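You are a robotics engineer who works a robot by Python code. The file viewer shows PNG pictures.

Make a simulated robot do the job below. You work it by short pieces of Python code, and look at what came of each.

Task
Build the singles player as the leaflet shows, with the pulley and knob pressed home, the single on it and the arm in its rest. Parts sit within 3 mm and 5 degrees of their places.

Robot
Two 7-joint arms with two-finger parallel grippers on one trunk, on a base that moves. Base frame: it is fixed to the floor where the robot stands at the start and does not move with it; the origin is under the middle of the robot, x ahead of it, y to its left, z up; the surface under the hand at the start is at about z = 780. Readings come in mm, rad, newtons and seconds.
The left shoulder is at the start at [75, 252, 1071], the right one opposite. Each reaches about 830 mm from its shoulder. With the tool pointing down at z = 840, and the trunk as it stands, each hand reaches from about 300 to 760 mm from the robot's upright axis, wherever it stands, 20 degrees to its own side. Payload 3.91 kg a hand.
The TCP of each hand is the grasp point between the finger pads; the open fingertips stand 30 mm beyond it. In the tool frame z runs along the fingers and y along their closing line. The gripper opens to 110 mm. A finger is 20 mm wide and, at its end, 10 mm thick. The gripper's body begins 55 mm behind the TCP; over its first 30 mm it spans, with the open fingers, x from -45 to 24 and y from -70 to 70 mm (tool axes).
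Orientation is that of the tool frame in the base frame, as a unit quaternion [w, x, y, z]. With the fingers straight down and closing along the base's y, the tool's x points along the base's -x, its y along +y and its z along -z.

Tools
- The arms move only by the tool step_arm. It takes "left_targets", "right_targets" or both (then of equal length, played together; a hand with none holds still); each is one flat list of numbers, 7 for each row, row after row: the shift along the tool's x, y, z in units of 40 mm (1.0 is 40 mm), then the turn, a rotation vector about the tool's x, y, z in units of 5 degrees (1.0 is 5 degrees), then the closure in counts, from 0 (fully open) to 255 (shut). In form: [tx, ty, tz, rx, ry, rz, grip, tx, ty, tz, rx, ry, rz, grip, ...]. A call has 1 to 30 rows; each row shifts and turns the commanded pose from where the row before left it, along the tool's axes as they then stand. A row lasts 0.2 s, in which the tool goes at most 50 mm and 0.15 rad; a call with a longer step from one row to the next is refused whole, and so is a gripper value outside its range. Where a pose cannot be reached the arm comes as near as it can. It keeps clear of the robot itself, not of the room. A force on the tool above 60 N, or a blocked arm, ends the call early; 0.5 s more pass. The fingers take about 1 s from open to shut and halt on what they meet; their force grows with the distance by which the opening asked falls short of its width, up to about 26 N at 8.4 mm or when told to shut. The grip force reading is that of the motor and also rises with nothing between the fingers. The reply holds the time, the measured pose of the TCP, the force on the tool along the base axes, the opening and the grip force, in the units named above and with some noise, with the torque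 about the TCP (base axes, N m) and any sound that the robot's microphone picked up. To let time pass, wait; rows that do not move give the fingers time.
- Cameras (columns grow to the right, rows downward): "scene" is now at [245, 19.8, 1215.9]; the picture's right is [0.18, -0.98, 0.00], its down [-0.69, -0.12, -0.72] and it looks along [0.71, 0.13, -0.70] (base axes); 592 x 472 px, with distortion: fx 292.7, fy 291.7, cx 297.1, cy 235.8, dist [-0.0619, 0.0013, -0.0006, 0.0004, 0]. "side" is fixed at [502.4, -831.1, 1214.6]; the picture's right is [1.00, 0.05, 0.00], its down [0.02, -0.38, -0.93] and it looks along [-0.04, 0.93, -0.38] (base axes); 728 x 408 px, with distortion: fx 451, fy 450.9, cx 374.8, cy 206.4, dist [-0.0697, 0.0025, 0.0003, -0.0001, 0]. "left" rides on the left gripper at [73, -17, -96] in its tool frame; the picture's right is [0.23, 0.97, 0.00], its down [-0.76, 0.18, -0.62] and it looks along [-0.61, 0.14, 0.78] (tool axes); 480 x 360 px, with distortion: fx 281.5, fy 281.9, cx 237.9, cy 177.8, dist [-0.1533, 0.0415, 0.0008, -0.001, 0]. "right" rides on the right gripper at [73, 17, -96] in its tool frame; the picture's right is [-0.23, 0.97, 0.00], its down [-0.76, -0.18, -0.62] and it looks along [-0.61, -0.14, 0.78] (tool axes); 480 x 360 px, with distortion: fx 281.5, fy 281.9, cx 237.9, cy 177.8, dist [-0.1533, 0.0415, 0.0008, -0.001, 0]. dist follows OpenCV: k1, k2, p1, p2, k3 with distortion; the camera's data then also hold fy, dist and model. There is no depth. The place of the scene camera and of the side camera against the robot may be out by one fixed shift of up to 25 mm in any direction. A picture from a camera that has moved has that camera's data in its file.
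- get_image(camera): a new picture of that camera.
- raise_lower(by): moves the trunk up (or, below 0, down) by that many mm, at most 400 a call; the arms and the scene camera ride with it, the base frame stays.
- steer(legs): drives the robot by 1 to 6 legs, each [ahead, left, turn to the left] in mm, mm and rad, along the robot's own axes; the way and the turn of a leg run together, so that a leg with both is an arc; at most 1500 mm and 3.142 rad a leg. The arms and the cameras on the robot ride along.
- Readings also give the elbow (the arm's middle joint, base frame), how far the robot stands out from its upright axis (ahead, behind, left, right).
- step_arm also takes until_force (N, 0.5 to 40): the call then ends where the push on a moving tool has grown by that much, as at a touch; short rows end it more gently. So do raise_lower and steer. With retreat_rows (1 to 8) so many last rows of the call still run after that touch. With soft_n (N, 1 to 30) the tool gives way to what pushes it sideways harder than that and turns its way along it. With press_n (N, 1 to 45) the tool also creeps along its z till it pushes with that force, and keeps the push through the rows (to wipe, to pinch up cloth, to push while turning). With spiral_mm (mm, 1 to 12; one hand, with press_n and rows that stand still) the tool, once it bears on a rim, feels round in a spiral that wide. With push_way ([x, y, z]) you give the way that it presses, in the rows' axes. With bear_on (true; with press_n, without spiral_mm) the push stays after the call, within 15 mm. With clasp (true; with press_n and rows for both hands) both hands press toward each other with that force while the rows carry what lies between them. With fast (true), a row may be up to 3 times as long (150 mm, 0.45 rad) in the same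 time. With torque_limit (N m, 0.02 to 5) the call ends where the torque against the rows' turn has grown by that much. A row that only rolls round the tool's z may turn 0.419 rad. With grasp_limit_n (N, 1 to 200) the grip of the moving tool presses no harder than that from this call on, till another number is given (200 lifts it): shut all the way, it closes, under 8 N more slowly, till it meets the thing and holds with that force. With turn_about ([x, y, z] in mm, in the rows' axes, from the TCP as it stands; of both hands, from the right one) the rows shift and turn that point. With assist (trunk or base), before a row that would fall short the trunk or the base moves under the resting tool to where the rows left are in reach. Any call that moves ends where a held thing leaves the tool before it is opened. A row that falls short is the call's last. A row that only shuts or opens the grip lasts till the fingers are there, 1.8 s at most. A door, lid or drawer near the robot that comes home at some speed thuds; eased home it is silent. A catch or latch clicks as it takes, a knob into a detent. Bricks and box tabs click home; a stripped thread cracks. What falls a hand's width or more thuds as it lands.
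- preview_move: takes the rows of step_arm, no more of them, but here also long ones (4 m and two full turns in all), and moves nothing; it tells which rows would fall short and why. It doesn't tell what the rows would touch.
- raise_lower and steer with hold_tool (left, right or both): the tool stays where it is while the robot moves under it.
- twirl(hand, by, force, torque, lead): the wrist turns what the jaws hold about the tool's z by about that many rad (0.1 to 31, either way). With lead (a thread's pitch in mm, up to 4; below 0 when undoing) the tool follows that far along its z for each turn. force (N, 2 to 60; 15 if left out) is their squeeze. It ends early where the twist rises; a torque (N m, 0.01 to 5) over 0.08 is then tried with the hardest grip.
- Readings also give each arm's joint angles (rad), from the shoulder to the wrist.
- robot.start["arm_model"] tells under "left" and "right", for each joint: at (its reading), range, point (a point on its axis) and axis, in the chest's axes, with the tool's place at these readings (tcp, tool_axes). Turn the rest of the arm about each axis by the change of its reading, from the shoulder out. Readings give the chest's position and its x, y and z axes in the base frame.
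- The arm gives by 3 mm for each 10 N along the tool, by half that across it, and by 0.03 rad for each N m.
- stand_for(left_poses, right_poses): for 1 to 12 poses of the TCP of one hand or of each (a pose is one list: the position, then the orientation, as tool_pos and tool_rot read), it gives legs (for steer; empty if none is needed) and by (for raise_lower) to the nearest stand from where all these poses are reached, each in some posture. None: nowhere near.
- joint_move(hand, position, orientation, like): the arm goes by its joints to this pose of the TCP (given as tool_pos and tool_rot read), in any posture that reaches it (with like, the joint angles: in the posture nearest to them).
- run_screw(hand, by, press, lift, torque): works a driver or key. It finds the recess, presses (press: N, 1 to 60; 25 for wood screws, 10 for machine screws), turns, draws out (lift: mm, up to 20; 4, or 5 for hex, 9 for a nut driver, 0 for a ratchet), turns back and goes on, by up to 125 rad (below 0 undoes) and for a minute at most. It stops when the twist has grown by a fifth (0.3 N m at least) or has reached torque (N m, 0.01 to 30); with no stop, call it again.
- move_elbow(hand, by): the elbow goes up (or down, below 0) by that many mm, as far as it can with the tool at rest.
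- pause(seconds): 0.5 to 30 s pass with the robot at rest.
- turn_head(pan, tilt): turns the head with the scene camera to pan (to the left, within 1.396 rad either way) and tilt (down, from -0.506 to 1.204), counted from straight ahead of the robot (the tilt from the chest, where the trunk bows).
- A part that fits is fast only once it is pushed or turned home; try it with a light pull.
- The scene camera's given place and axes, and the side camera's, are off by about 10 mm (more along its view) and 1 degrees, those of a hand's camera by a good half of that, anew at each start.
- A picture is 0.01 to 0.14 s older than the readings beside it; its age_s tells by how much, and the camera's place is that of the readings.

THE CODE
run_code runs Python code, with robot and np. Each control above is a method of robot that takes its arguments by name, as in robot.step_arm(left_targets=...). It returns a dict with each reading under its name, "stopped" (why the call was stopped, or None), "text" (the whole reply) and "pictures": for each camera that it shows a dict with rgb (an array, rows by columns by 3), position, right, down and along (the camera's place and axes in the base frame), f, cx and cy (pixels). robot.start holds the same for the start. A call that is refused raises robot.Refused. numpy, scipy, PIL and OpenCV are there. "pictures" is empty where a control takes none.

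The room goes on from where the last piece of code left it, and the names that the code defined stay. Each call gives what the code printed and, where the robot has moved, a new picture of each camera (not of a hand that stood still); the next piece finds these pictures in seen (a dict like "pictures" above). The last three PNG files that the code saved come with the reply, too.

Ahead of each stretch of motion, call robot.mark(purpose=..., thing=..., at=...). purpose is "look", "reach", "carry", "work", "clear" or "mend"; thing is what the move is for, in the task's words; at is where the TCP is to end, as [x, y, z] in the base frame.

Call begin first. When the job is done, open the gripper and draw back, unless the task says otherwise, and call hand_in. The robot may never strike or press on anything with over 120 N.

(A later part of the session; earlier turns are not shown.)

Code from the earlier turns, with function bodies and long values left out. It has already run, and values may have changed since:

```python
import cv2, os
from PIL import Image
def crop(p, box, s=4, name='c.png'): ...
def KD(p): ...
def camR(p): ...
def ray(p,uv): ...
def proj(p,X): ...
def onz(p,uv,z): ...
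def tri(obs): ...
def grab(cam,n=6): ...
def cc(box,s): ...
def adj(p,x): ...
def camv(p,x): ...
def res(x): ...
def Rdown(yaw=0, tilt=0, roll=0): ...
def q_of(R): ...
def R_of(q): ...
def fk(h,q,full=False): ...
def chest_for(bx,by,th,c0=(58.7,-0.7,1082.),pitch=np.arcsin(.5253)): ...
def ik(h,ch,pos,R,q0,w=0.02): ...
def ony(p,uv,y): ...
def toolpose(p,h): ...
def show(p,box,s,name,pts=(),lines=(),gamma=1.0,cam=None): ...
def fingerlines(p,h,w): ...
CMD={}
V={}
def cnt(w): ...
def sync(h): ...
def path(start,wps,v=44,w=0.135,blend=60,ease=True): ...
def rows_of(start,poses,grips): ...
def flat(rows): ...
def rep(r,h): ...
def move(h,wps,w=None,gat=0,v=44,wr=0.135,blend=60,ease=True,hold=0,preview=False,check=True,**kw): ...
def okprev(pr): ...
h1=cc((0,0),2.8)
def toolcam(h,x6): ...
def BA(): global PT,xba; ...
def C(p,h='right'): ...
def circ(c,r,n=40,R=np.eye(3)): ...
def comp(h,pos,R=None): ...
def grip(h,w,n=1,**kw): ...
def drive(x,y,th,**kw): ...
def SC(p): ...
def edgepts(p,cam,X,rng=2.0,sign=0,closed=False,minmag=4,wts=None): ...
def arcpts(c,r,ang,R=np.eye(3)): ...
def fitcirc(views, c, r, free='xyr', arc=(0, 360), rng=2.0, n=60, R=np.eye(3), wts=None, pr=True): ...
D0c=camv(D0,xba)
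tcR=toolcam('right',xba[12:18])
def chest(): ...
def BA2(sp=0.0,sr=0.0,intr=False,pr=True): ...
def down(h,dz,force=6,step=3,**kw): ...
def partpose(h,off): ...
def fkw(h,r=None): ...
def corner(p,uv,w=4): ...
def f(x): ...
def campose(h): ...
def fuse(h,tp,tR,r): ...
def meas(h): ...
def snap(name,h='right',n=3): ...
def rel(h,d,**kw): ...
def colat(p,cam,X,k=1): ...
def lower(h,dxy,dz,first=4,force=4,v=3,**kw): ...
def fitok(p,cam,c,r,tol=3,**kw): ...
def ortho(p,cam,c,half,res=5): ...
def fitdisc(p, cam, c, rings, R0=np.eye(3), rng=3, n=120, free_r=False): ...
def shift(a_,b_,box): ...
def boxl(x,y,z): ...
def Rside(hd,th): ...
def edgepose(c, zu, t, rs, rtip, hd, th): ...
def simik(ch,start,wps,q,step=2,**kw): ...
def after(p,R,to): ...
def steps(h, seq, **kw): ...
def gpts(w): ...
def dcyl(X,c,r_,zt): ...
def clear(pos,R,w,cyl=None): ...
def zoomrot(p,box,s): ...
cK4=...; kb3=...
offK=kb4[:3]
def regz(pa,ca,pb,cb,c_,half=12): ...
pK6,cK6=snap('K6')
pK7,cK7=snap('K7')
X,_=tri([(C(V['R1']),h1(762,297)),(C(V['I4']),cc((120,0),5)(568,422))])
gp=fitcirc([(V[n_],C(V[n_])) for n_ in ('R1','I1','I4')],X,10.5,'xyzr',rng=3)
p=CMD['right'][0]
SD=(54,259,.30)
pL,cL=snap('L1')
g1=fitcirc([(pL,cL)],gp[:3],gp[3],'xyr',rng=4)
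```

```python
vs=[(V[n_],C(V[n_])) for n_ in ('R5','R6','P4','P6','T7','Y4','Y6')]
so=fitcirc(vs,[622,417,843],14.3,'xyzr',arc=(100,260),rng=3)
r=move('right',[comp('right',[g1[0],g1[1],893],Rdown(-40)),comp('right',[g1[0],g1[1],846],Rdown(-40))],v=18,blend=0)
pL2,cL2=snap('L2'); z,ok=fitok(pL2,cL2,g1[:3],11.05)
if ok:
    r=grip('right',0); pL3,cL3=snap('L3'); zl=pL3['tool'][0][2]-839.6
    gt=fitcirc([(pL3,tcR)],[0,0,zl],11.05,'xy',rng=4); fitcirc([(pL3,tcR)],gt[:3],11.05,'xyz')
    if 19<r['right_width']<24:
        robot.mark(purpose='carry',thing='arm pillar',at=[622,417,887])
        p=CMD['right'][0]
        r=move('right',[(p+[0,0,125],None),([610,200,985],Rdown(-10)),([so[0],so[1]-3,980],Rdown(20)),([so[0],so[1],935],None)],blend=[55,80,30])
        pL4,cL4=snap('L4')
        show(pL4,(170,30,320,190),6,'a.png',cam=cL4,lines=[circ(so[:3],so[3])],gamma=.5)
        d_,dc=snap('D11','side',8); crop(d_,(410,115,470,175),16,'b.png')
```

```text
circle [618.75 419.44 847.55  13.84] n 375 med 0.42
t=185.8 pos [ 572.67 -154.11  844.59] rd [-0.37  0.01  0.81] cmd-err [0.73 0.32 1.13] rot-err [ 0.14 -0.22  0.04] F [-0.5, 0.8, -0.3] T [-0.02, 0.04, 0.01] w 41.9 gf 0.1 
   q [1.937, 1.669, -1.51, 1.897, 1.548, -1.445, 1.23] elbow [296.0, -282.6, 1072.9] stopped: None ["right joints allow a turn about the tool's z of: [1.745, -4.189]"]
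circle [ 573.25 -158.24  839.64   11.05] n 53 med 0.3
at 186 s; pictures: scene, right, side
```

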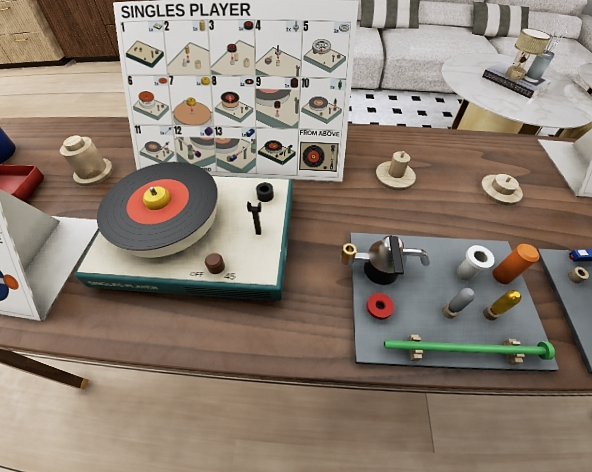

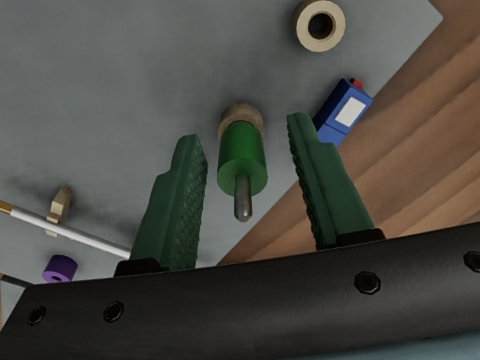

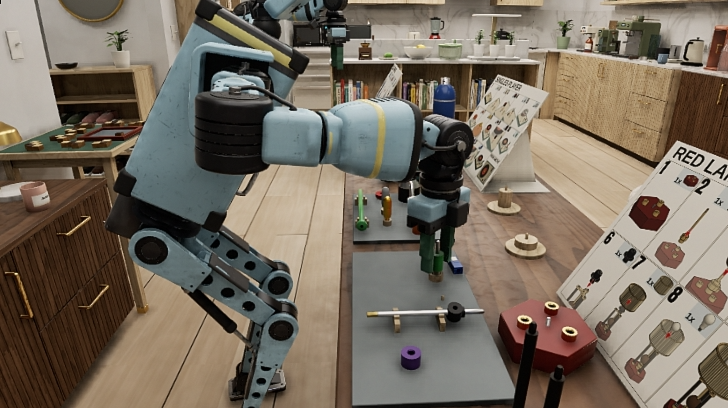

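```python
r=rel('right',[.5,-3.5,1],ease=False,v=2)
pL2,cL2=snap('L2'); z=fitcirc([(pL2,cL2)],g1[:3],11.05,'xy',rng=4)
if np.linalg.norm(z[:2]-pL2['tool'][0][:2])<3:
    r=grip('right',0); pL3,cL3=snap('L3'); zl=pL3['tool'][0][2]-839.6
    gt=fitcirc([(pL3,tcR)],[0,0,zl],11.05,'xy',rng=4); fitcirc([(pL3,tcR)],gt[:3],11.05,'xyz')
    if 19<r['right_width']<24:
        robot.mark(purpose='carry',thing='arm pillar',at=[620,418,887])
        p=CMD['right'][0]
        r=move('right',[(p+[0,0,125],None),([610,200,985],Rdown(-10)),([so[0],so[1]-3,980],Rdown(20)),([so[0],so[1],935],None)],blend=[55,80,30])
        pL4,cL4=snap('L4')
        show(pL4,(170,30,320,220),5,'a.png',cam=cL4,lines=[circ(so[:3],so[3])],gamma=.5)
        d_,dc=snap('D11','side',8); crop(d_,(410,115,470,175),16,'b.png')
```

```text
t=186.5 pos [ 573.92 -158.33  844.47] rd [ 0.68 -0.17 -0.37] cmd-err [ 1.49 -0.4   0.02] rot-err [ 0.13 -0.21  0.11] F [-0.7, -0.5, -0.5] T [-0.01, 0.02, -0.02] w 41.9 gf 0.1 
   q [1.937, 1.672, -1.506, 1.888, 1.55, -1.447, 1.216] elbow [293.2, -280.8, 1073.6] stopped: None ["right joints allow a turn about the tool's z of: [1.745, -4.189]"]
circle [ 573.66 -158.03  839.64   11.05] n 53 med 0.11
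t=187.3 pos [ 573.97 -158.36  844.54] rd [ 0.63 -0.14 -0.34] cmd-err [ 1.54 -0.43  0.08] rot-err [ 0.13 -0.21  0.11] F [-0.2, -0.1, 0.3] T [-0.01, -0.01, 0.01] w 20.8 gf 25.6 
   q [1.937, 1.672, -1.506, 1.888, 1.55, -1.447, 1.216] elbow [293.2, -280.8, 1073.6] stopped: None ["right joints allow a turn about the tool's z of: [1.745, -4.189]"]
circle [ 0.4  -0.18  4.94 11.05] n 52 med 0.19
circle [ 0.68 -0.15  4.56 11.05] n 52 med 0.14
t=191.5 pos [618.86 420.01 936.04] rd [-0.46 -1.21  0.36] cmd-err [0.11 0.57 1.04] rot-err [ 0.04 -0.31 -0.15] F [-1.0, -0.6, -0.1] T [0.03, -0.02, -0.02] w 20.8 gf 26.1 
   q [2.154, 0.108, -1.442, 1.15, 1.539, -1.703, 0.993] elbow [519.8, 132.8, 1087.9] stopped: None ["right joints allow a turn about the tool's z of: [1.92, -3.84]"]
at 192 s; pictures: scene, right, side, a.png, b.png
```

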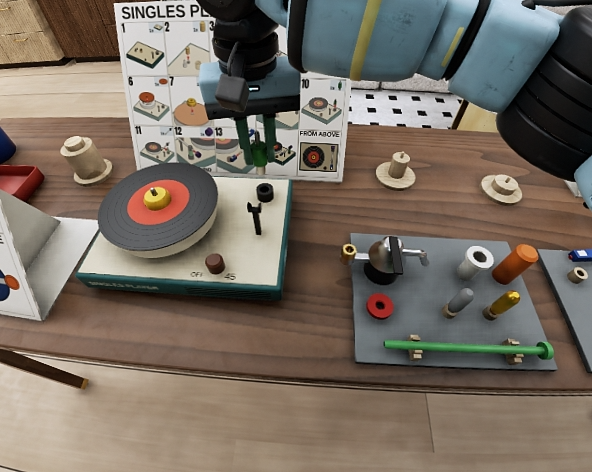

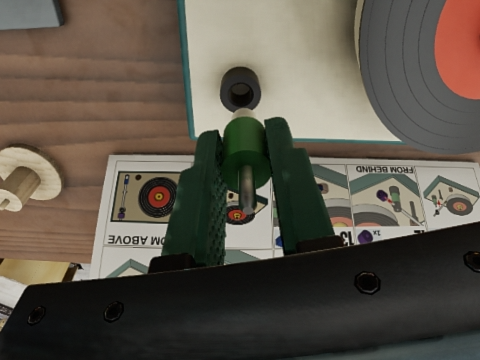

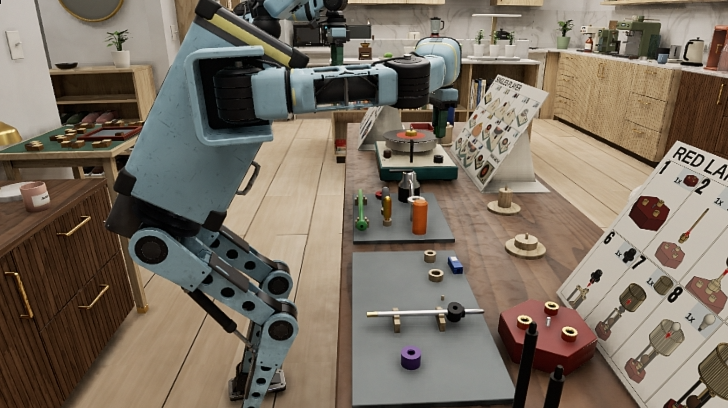

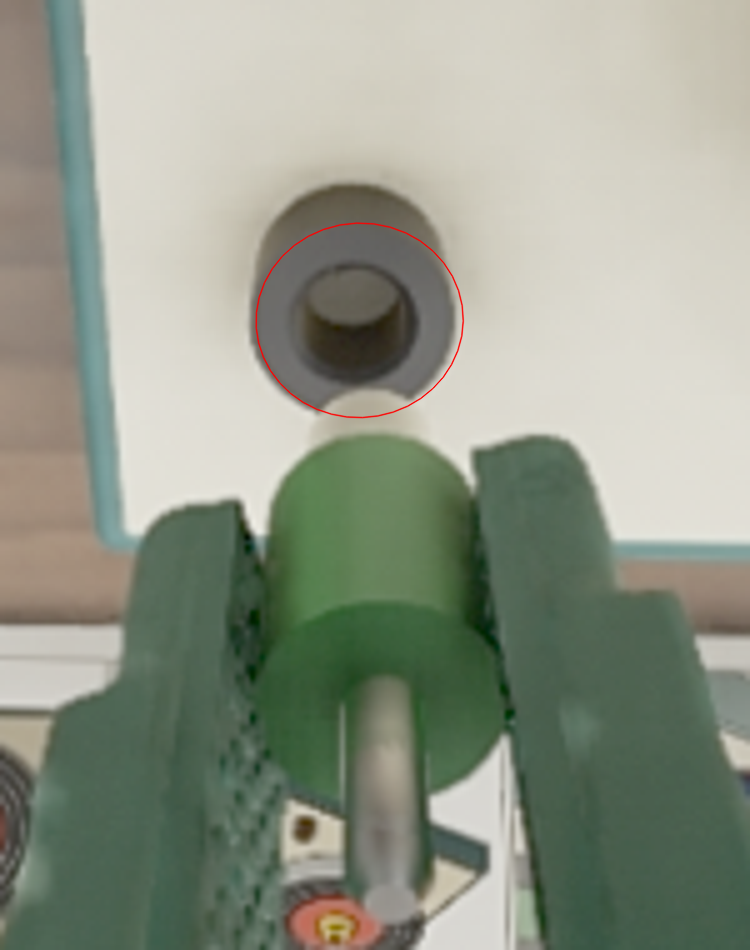

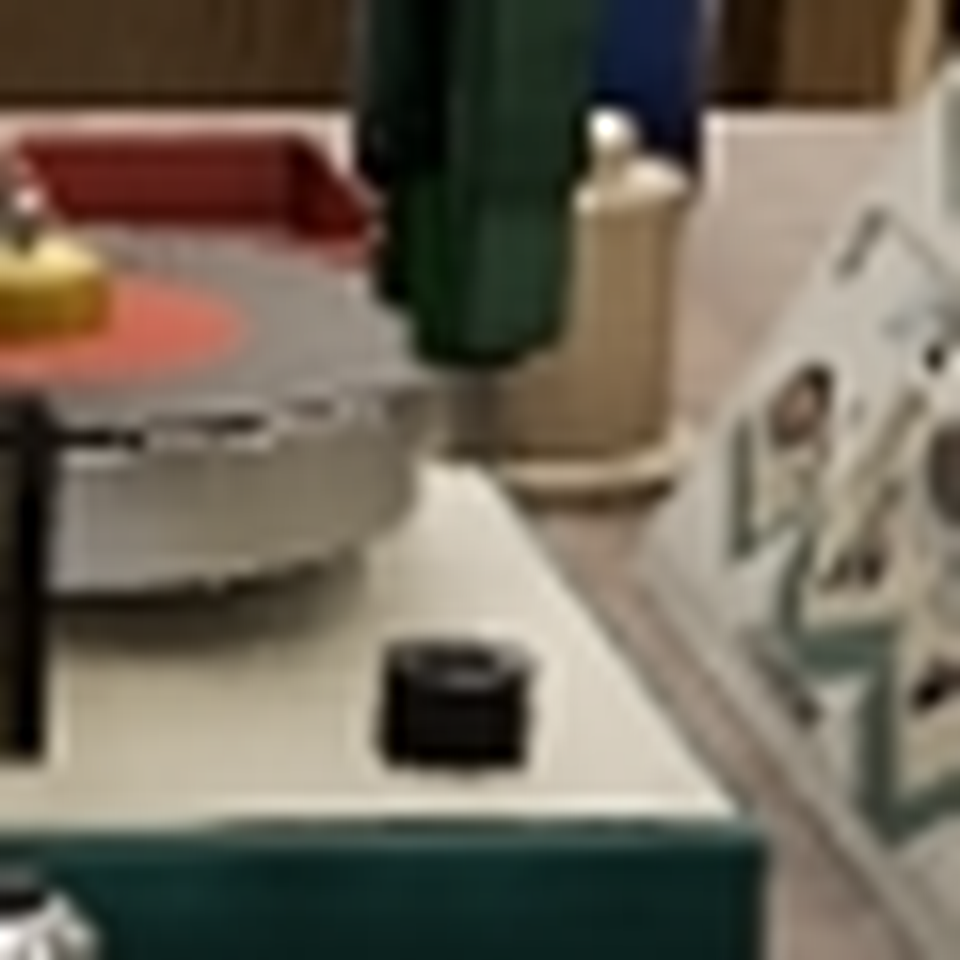

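```python
sb=fitcirc([(pL4,cL4)],[619.3,418.5,829.5],13.7,'xyr',arc=(-80,80))
st=fitcirc([(pL4,cL4)],[619.3,418.5,846],13.7,'xyr',arc=(-150,150),rng=1.5)
ft=fitcirc([(pL4,tcR)],[0.4,0,36],11.05,'xy',arc=(-80,80),rng=3)
offL=np.array([0.4,-.1,54.5]); cur=partpose('right',offL); tg=(sb[:2]+st[:2])/2; print(cur,tg)
r=rel('right',np.r_[tg-cur[:2],852-cur[2]],v=10)
pL5,cL5=snap('L5'); sb5=fitcirc([(pL5,cL5)],sb[:3],sb[3],'xy',arc=(-75,75),rng=3)
cur=partpose('right',offL); dxy=tg+sb5[:2]-sb[:2]-cur[:2]; print(cur,dxy)
r=lower('right',dxy*.9,cur[2]-826,first=2.5,force=9,v=3)
pL6,cL6=snap('L6'); print(partpose('right',offL)); show(pL6,(170,60,320,230),5,'a.png',gamma=.5)
d_,dc=snap('D12','side',8); crop(d_,(410,115,470,175),16,'b.png')
```

```text
circle [619.31 418.71 829.5   13.86] n 60 med 0.1
circle [619.55 418.67 846.    14.  ] n 53 med 0.1
circle [-0.21 -0.15 36.   11.05] n 60 med 0.1
[618.81 419.82 881.53] [619.43 418.69]
t=192.9 pos [619.38 418.97 904.56] rd [ 0.12 -0.17  0.64] cmd-err [ 0.01  0.66 -0.9 ] rot-err [-0.01 -0.23 -0.15] F [-0.3, -0.4, -0.5] T [0.02, 0.0, 0.03] w 20.8 gf 25.7 
   q [2.101, 0.119, -1.459, 1.168, 1.504, -1.662, 0.998] elbow [516.4, 128.4, 1069.1] stopped: None ["right joints allow a turn about the tool's z of: [1.92, -3.84]"]
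circle [619.27 418.43 829.5   13.86] n 60 med 0.09
[619.26 418.73 850.06] [ 0.13 -0.32]
t=195.1 pos [619.6  418.43 883.11] rd [-1.1  -0.23  0.89] cmd-err [0.12 0.41 1.71] rot-err [ 0.15 -0.52 -0.22] F [2.8, 1.0, 4.8] T [0.02, -0.06, 0.01] w 20.8 gf 26.1 
   q [2.065, 0.124, -1.47, 1.178, 1.473, -1.63, 1.002] elbow [522.4, 125.1, 1057.4] stopped: None ["right joints allow a turn about the tool's z of: [1.92, -4.014]"]
[619.76 418.34 828.61]
at 195 s; pictures: scene, right, side, a.png, b.png
```

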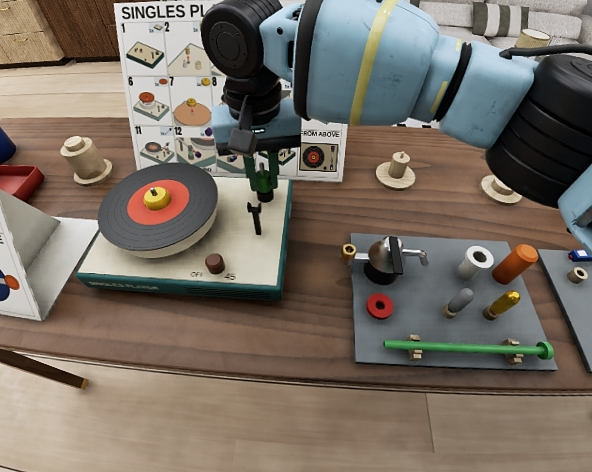

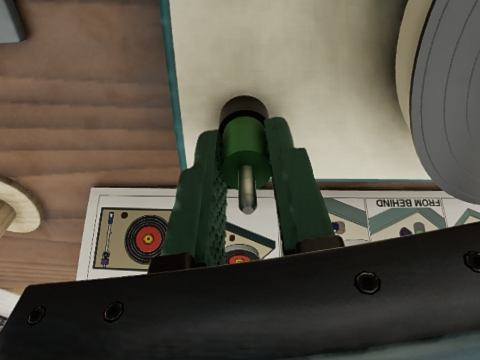

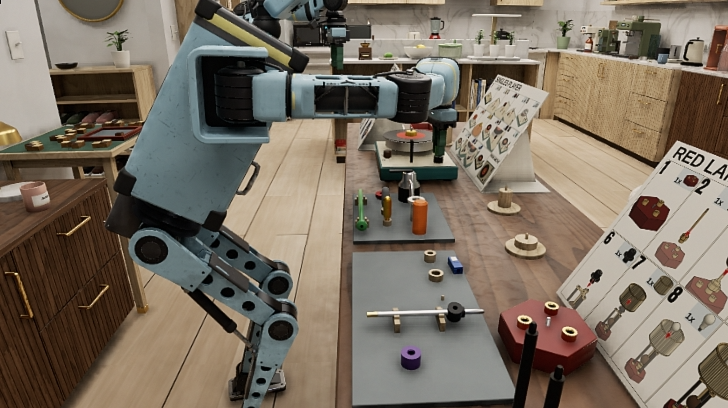

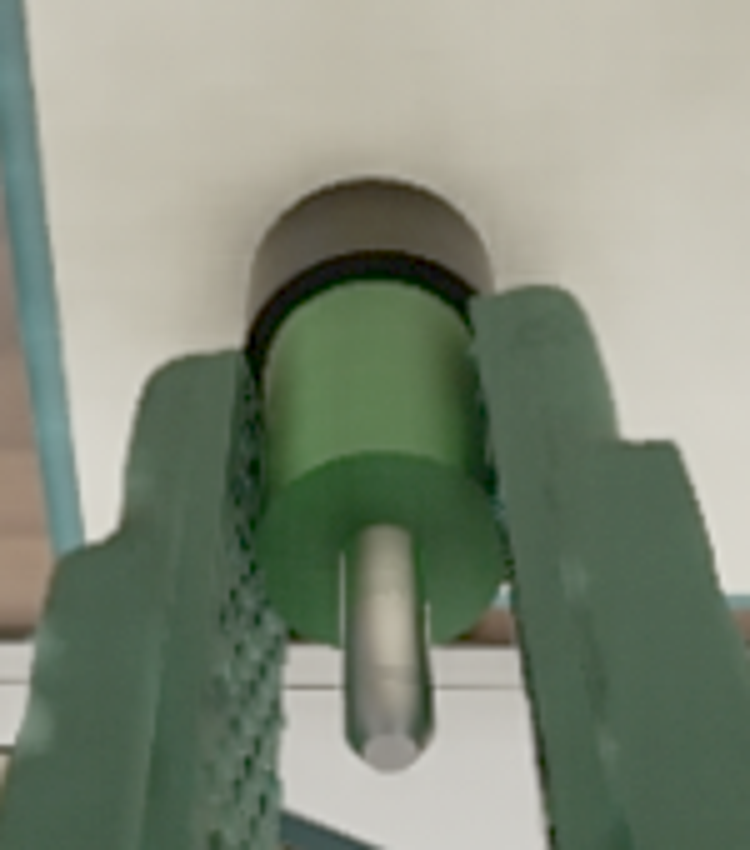

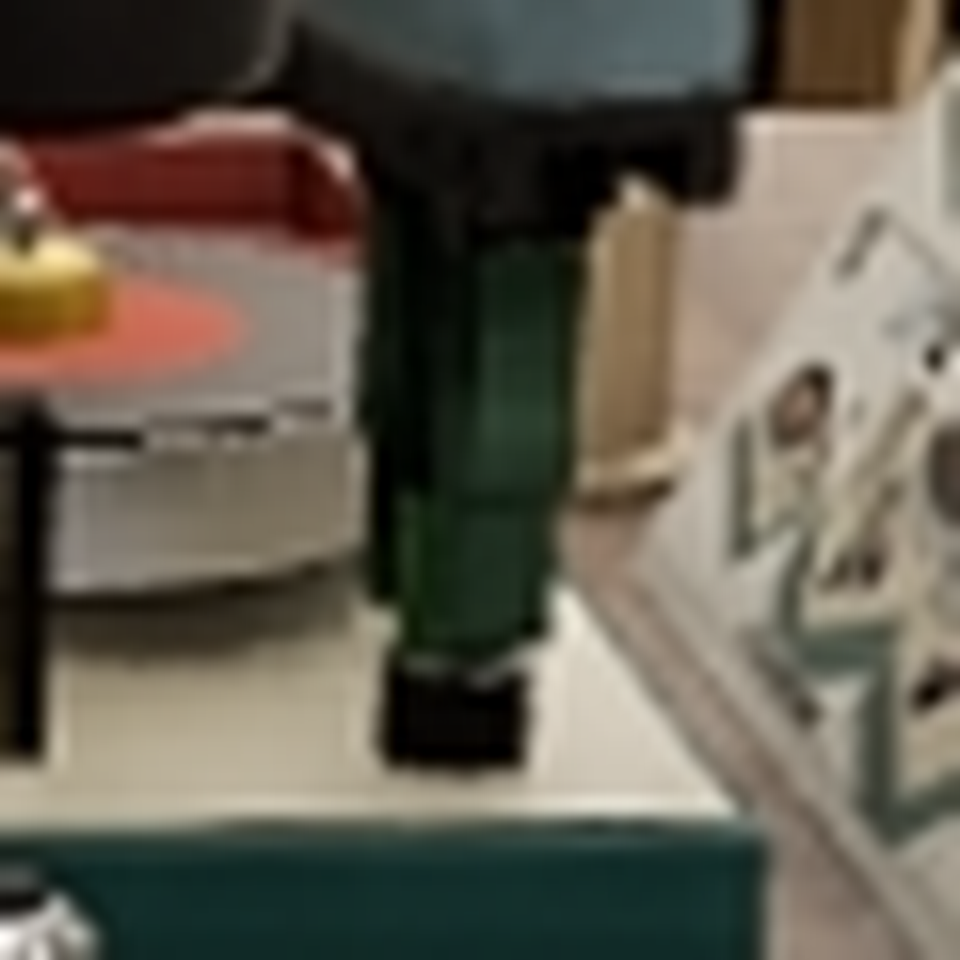

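```python
robot.mark(purpose='clear',thing='arm pillar',at=[620,418,965])
r=grip('right',44)
pL7,cL7=snap('L7'); gtop=fitcirc([(pL7,cL7)],[619.6,418.4,878.2],11.05,'xy',rng=3)
show(pL7,(170,60,320,230),5,'b.png',cam=cL7,lines=[circ(gtop[:3],11.05)],pts=[[gtop[0],gtop[1],901.5]],gamma=.5)
robot.mark(purpose='reach',thing='tone arm',at=[590.3,-284.3,833.5])
p=CMD['right'][0]
r=move('right',[(p+[0,0,80],None),([610,100,965],Rdown(8)),([590.5,-275,945],Rdown(5)),([590.3,-284.3,875],None)],blend=[35,80,45])
pA,cA=snap('A1'); hb=fitcirc([(pA,cA)],[590.3,-284.3,820.7],12,'xyr',rng=3,arc=(40,320))
show(pA,(150,0,350,200),6,'a.png',cam=cA,lines=[circ(hb[:3],hb[3]),circ(hb[:3]-[0,0,20],hb[3])],gamma=.5)
```

```text
t=196.1 pos [619.36 418.33 882.98] rd [-0.96 -0.13  0.82] cmd-err [-0.13  0.31  1.58] rot-err [ 0.1  -0.48 -0.14] F [0.2, 0.5, 0.4] T [-0.02, 0.0, 0.01] w 43.7 gf 0.1 
   q [2.065, 0.124, -1.47, 1.18, 1.473, -1.632, 1.002] elbow [522.4, 125.1, 1057.4] stopped: None ["right joints allow a turn about the tool's z of: [1.92, -3.84]"]
circle [619.59 418.19 878.2   11.05] n 51 med 0.17
t=200.8 pos [ 587.65 -286.01  876.74] rd [ 0.75 -0.29  0.26] cmd-err [-2.65 -1.71  1.74] rot-err [0.12 0.03 0.24] F [-0.9, 0.1, -0.3] T [0.02, 0.03, 0.01] w 43.7 gf 0.0 
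   q [1.948, 1.716, -1.44, 1.513, 1.6, -1.531, 0.005] elbow [280.2, -285.1, 1080.1] stopped: None ["right joints allow a turn about the tool's z of: [2.967, -2.967]"]
circle [ 589.08 -282.36  820.7    13.29] n 41 med 0.21
at 201 s; pictures: scene, right, side, b.png, a.png
```

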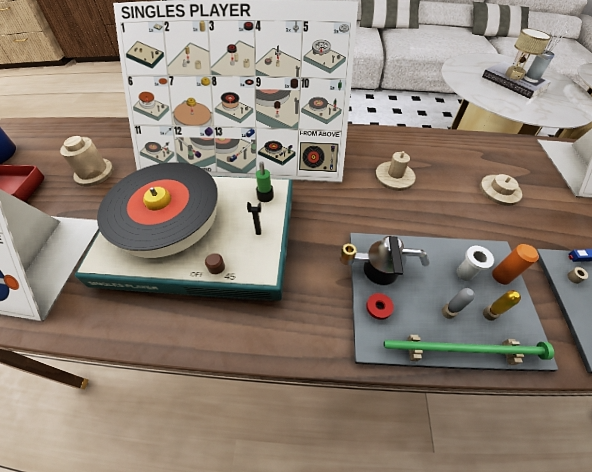

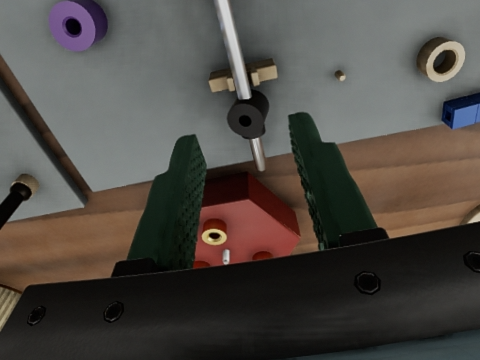

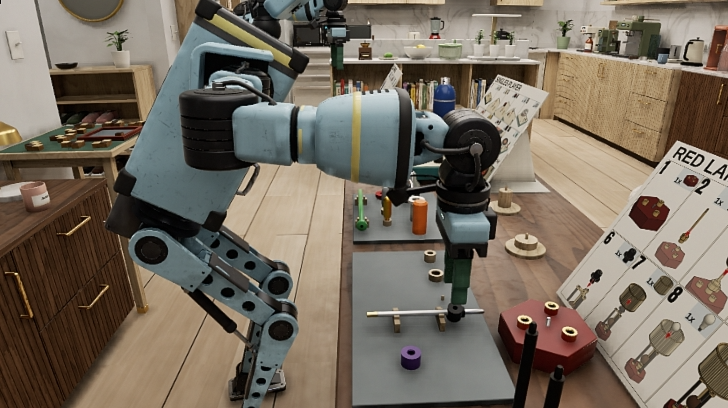

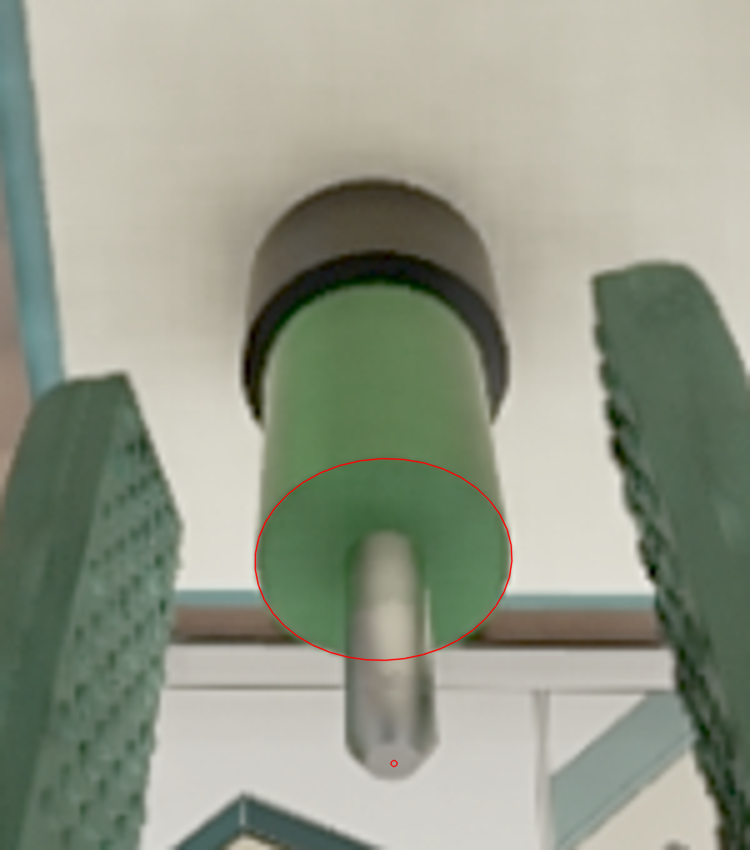

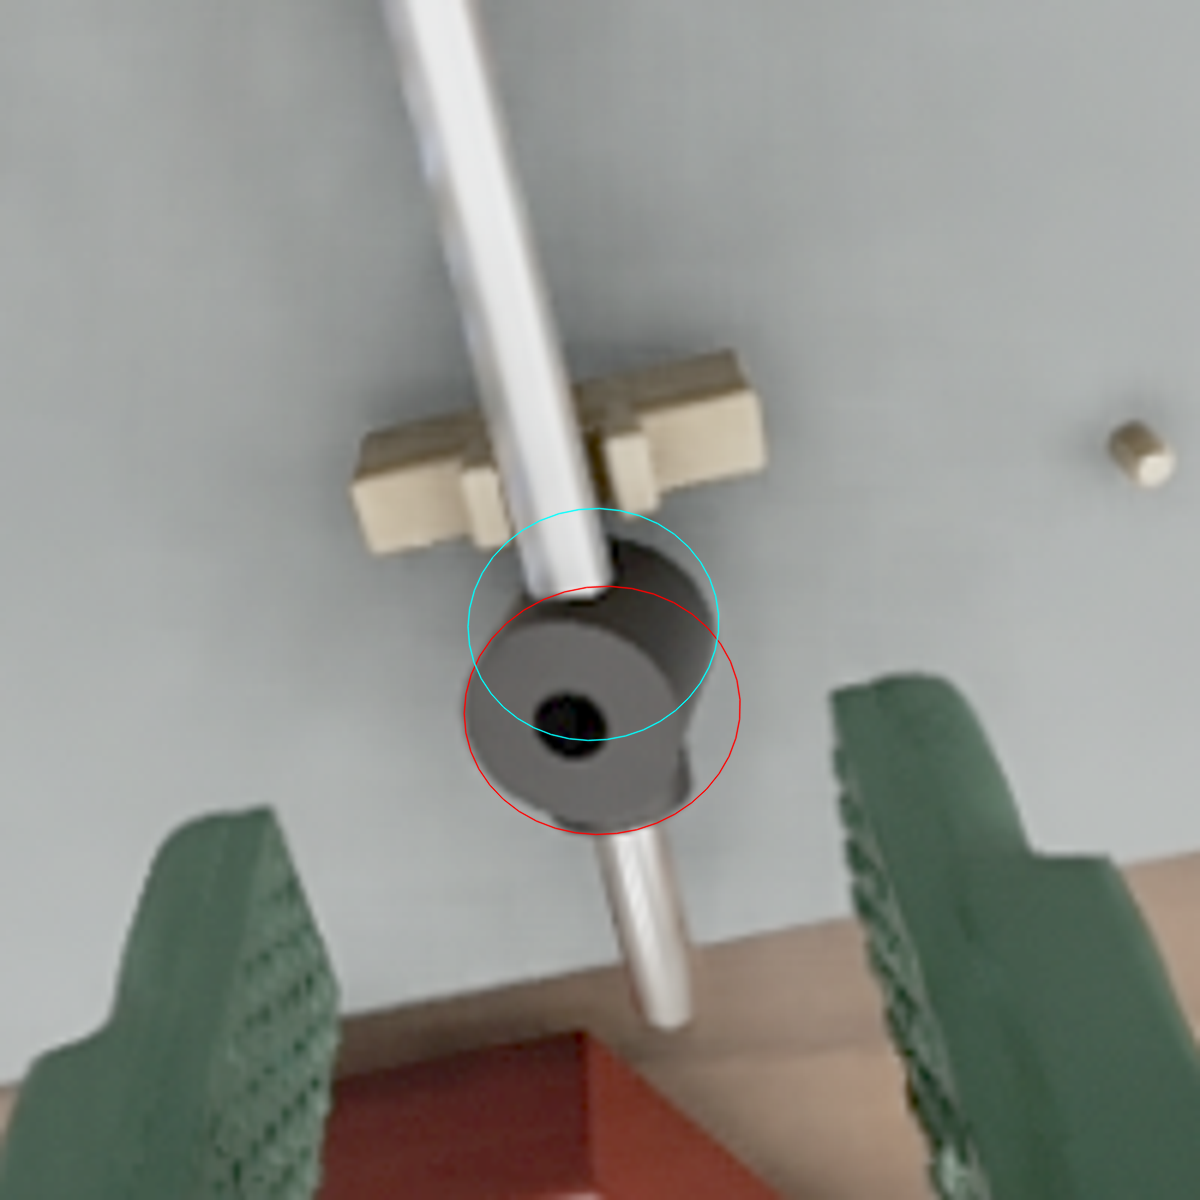

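```python
print(meas('right'))
print(CMD['right'])
```

```text
(array([ 587.65, -286.01,  876.74]), Rotation.from_matrix(array([[-1.  , -0.09, -0.  ],
                            [-0.09,  1.  ,  0.  ],
                            [ 0.  ,  0.  , -1.  ]])))
(array([ 590.3, -284.3,  875. ]), Rotation.from_matrix(array([[-1.  , -0.09,  0.  ],
                            [-0.09,  1.  ,  0.  ],
                            [-0.  ,  0.  , -1.  ]])))
at 201 s; pictures: none, as the robot has not moved
```

```python
pA,cA=snap('A1b','right',6)
crop(pA,(0,0,480,360),2.5,'a.png')
crop(pA,(150,40,330,200),7,'b.png')
print(list(V.keys()))
```

```text
['R0', 'R1', 'R2', 'R3', 'R4', 'R5', 'S2', 'R6', 'R7', 'S3', 'R8', 'R9', 'S4', 'R10', 'I1', 'S5', 'I2', 'I3', 'D2', 'I4', 'I5', 'I6', 'I7', 'I8', 'I9', 'P1', 'S6', 'P2', 'P3', 'P4', 'S7', 'D3', 'P5', 'S8', 'P6', 'T1', 'S9', 'T2', 'T3', 'T4', 'D4', 'T5', 'T6', 'T7', 'T8', 'S10', 'D5', 'M1', 'D6', 'M2', 'D7', 'M3', 'M4', 'D8', 'M5', 'S11', 'M6', 'S12', 'D9', 'M7', 'S13', 'S14', 'M8', 'Y1', 'Y2', 'Y3', 'Y4', 'Y5', 'Y6', 'G1', 'G2', 'G3', 'G4', 'S15', 'G5', 'S16', 'G6', 'S17', 'D10', 'G7', 'S18', 'S19', 'G8', 'K1', 'K2', 'K3', 'K4', 'K5', 'K6', 'K7', 'L1', 'S20', 'L2', 'L3', 'L4', 'D11', 'L5', 'L6', 'D12', 'L7', 'A1', 'A1b']
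at 201 s; pictures: a.png, b.png
```

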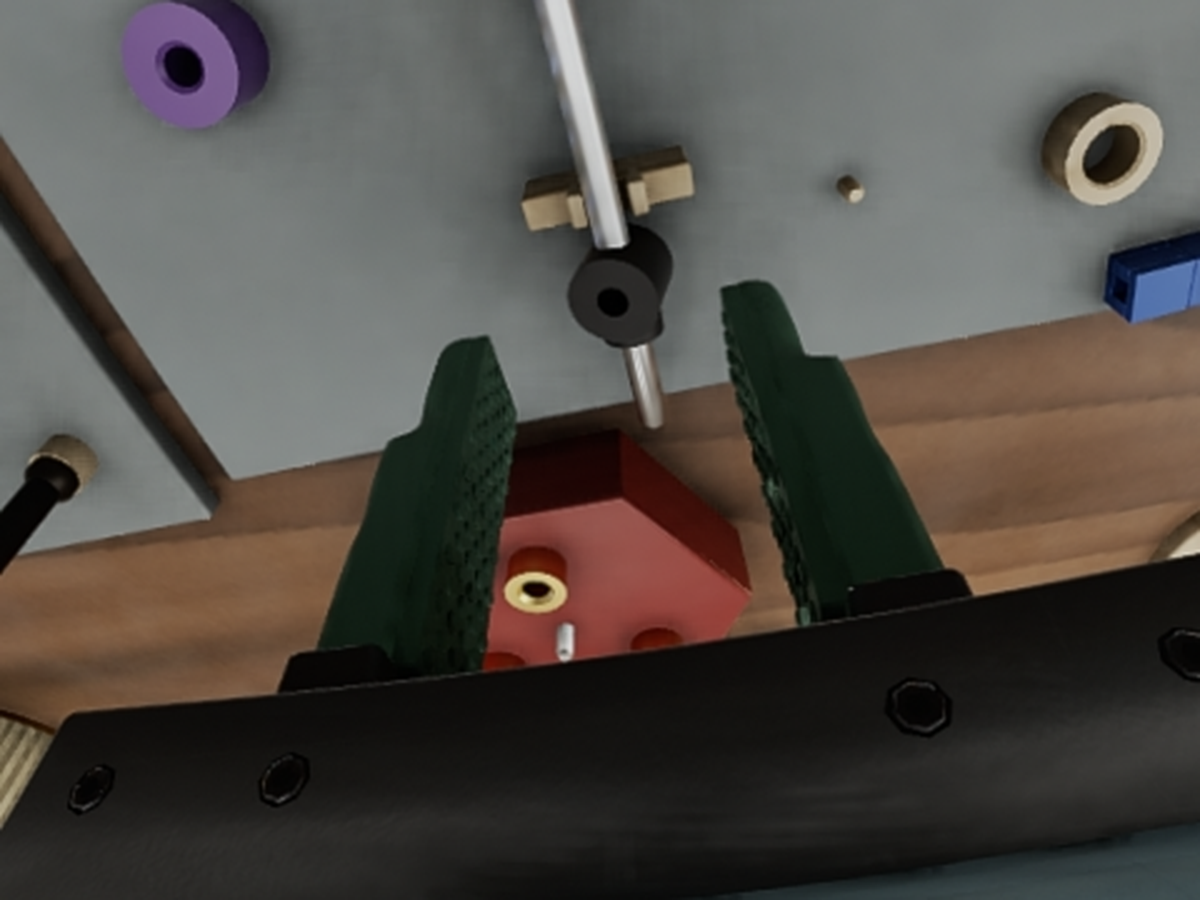

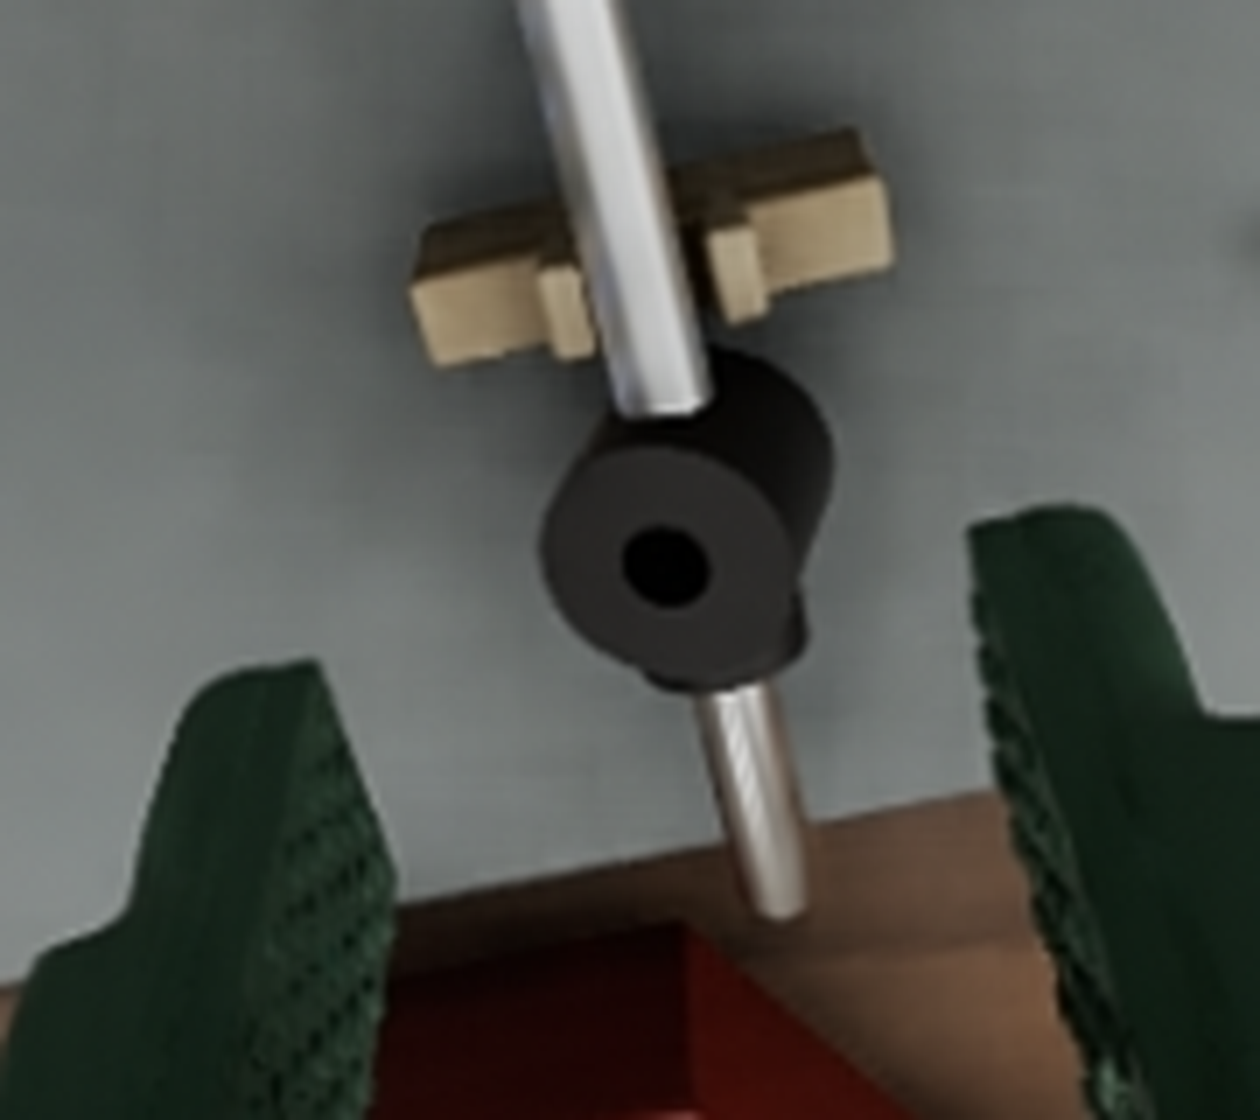

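```python
def camof(k):
    p=V[k]
    if 'tool' in p: return C(p)
    if np.asarray(p['rgb']).shape[1]==592: return SC(p)
    if np.asarray(p['rgb']).shape[1]==728: return dict(D0c,rgb=p['rgb'])
    return C(p)
def vis(X,keys=None):
    o=[]
    for k in (keys or V):
        try:
            cam=camof(k); H,W=np.asarray(V[k]['rgb']).shape[:2]
            d=(np.array(X)-cam['position'])@np.array(cam['along']); uv=proj(cam,X)
            if d>0 and 8<uv[0]<W-8 and 8<uv[1]<(H-8 if W!=480 else 255): o.append((round(float(np.linalg.norm(np.array(X)-cam['position']))),k,np.round(uv).tolist(),np.round(cam['position']).tolist()))
        except Exception as e: pass
    return sorted(o)
for o in vis([590,-282,811]): print(o)
print()
for o in vis([740,500,900])[:25]: print(o)
```

```text
(156, 'R3', [137.0, 206.0], [559.0, -170.0, 916.0])
(156, 'R4', [137.0, 207.0], [559.0, -170.0, 915.0])
(174, 'A1', [250.0, 113.0], [513.0, -281.0, 967.0])
(174, 'A1b', [250.0, 113.0], [513.0, -281.0, 967.0])
(189, 'R2', [156.0, 161.0], [557.0, -169.0, 959.0])
(208, 'I4', [290.0, 234.0], [582.0, -120.0, 941.0])
(235, 'I1', [256.0, 240.0], [478.0, -135.0, 957.0])
(265, 'L1', [174.0, 201.0], [526.0, -105.0, 998.0])
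(282, 'R1', [161.0, 167.0], [486.0, -136.0, 1029.0])
(314, 'P1', [168.0, 250.0], [521.0, -34.0, 991.0])
(538, 'R0', [87.0, 178.0], [358.0, 36.0, 1177.0])
(677, 'D10', [454.0, 312.0], [503.0, -831.0, 1197.0])
(677, 'D11', [454.0, 312.0], [503.0, -831.0, 1197.0])
(677, 'D12', [454.0, 312.0], [503.0, -831.0, 1197.0])
(677, 'D2', [454.0, 312.0], [503.0, -831.0, 1197.0])
(677, 'D3', [454.0, 312.0], [503.0, -831.0, 1197.0])
(677, 'D4', [454.0, 312.0], [503.0, -831.0, 1197.0])
(677, 'D5', [454.0, 312.0], [503.0, -831.0, 1197.0])
(677, 'D6', [454.0, 312.0], [503.0, -831.0, 1197.0])
(677, 'D7', [454.0, 312.0], [503.0, -831.0, 1197.0])
(677, 'D8', [454.0, 312.0], [503.0, -831.0, 1197.0])
(677, 'D9', [454.0, 312.0], [503.0, -831.0, 1197.0])

(501, 'S15', [301.0, 134.0], [335.0, 395.0, 1176.0])
(502, 'S16', [301.0, 134.0], [335.0, 395.0, 1178.0])
(505, 'S10', [304.0, 134.0], [331.0, 401.0, 1178.0])
(506, 'S5', [304.0, 135.0], [330.0, 401.0, 1180.0])
(506, 'S8', [304.0, 135.0], [330.0, 401.0, 1180.0])
(507, 'S9', [304.0, 135.0], [330.0, 401.0, 1181.0])
(508, 'S6', [304.0, 136.0], [330.0, 400.0, 1182.0])
(510, 'S7', [304.0, 137.0], [329.0, 400.0, 1185.0])
(543, 'S2', [582.0, 332.0], [299.0, 471.0, 1215.0])
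(568, 'S20', [233.0, 115.0], [285.0, 305.0, 1179.0])
(612, 'S18', [301.0, 96.0], [195.0, 463.0, 1177.0])
(613, 'S17', [301.0, 97.0], [195.0, 463.0, 1178.0])
(613, 'S19', [301.0, 96.0], [195.0, 463.0, 1178.0])
(614, 'S11', [306.0, 96.0], [193.0, 467.0, 1177.0])
(614, 'S12', [306.0, 96.0], [193.0, 467.0, 1177.0])
(614, 'S13', [306.0, 96.0], [193.0, 467.0, 1177.0])
(614, 'S14', [306.0, 96.0], [193.0, 467.0, 1177.0])
(1384, 'D10', [478.0, 133.0], [503.0, -831.0, 1197.0])
(1384, 'D11', [478.0, 133.0], [503.0, -831.0, 1197.0])
(1384, 'D12', [478.0, 133.0], [503.0, -831.0, 1197.0])
(1384, 'D2', [478.0, 133.0], [503.0, -831.0, 1197.0])
(1384, 'D3', [478.0, 133.0], [503.0, -831.0, 1197.0])
(1384, 'D4', [478.0, 133.0], [503.0, -831.0, 1197.0])
(1384, 'D5', [478.0, 133.0], [503.0, -831.0, 1197.0])
(1384, 'D6', [478.0, 133.0], [503.0, -831.0, 1197.0])
at 201 s; pictures: none, as the robot has not moved
```

```python
def tiles(X,keys,hw=45,s=6,name='a.png',gamma=0.7,lines=(),cols=3):
    ims=[]
    for k in keys:
        cam=camof(k); uv=np.round(proj(cam,X)).astype(int); box=(uv[0]-hw,uv[1]-hw,uv[0]+hw,uv[1]+hw)
        show(V[k],box,s,'/tmp/t.jpg',lines=lines,gamma=gamma,cam=cam); im=np.array(Image.open('/tmp/t.jpg'))
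        cv2.putText(im,k+str(box[:2]),(5,20),0,.6,(255,255,0),2); ims.append(im)
    while len(ims)%cols: ims.append(0*ims[0])
    Image.fromarray(np.vstack([np.hstack(ims[i:i+cols]) for i in range(0,len(ims),cols)])).save(name)
tiles([592,-282,808],['R3','R2','I4','I1','L1','A1b'],hw=50,s=5)
crop(V['S15'],(170,20,440,220),5,'b.png')
```

```text
at 201 s; pictures: a.png, b.png
```

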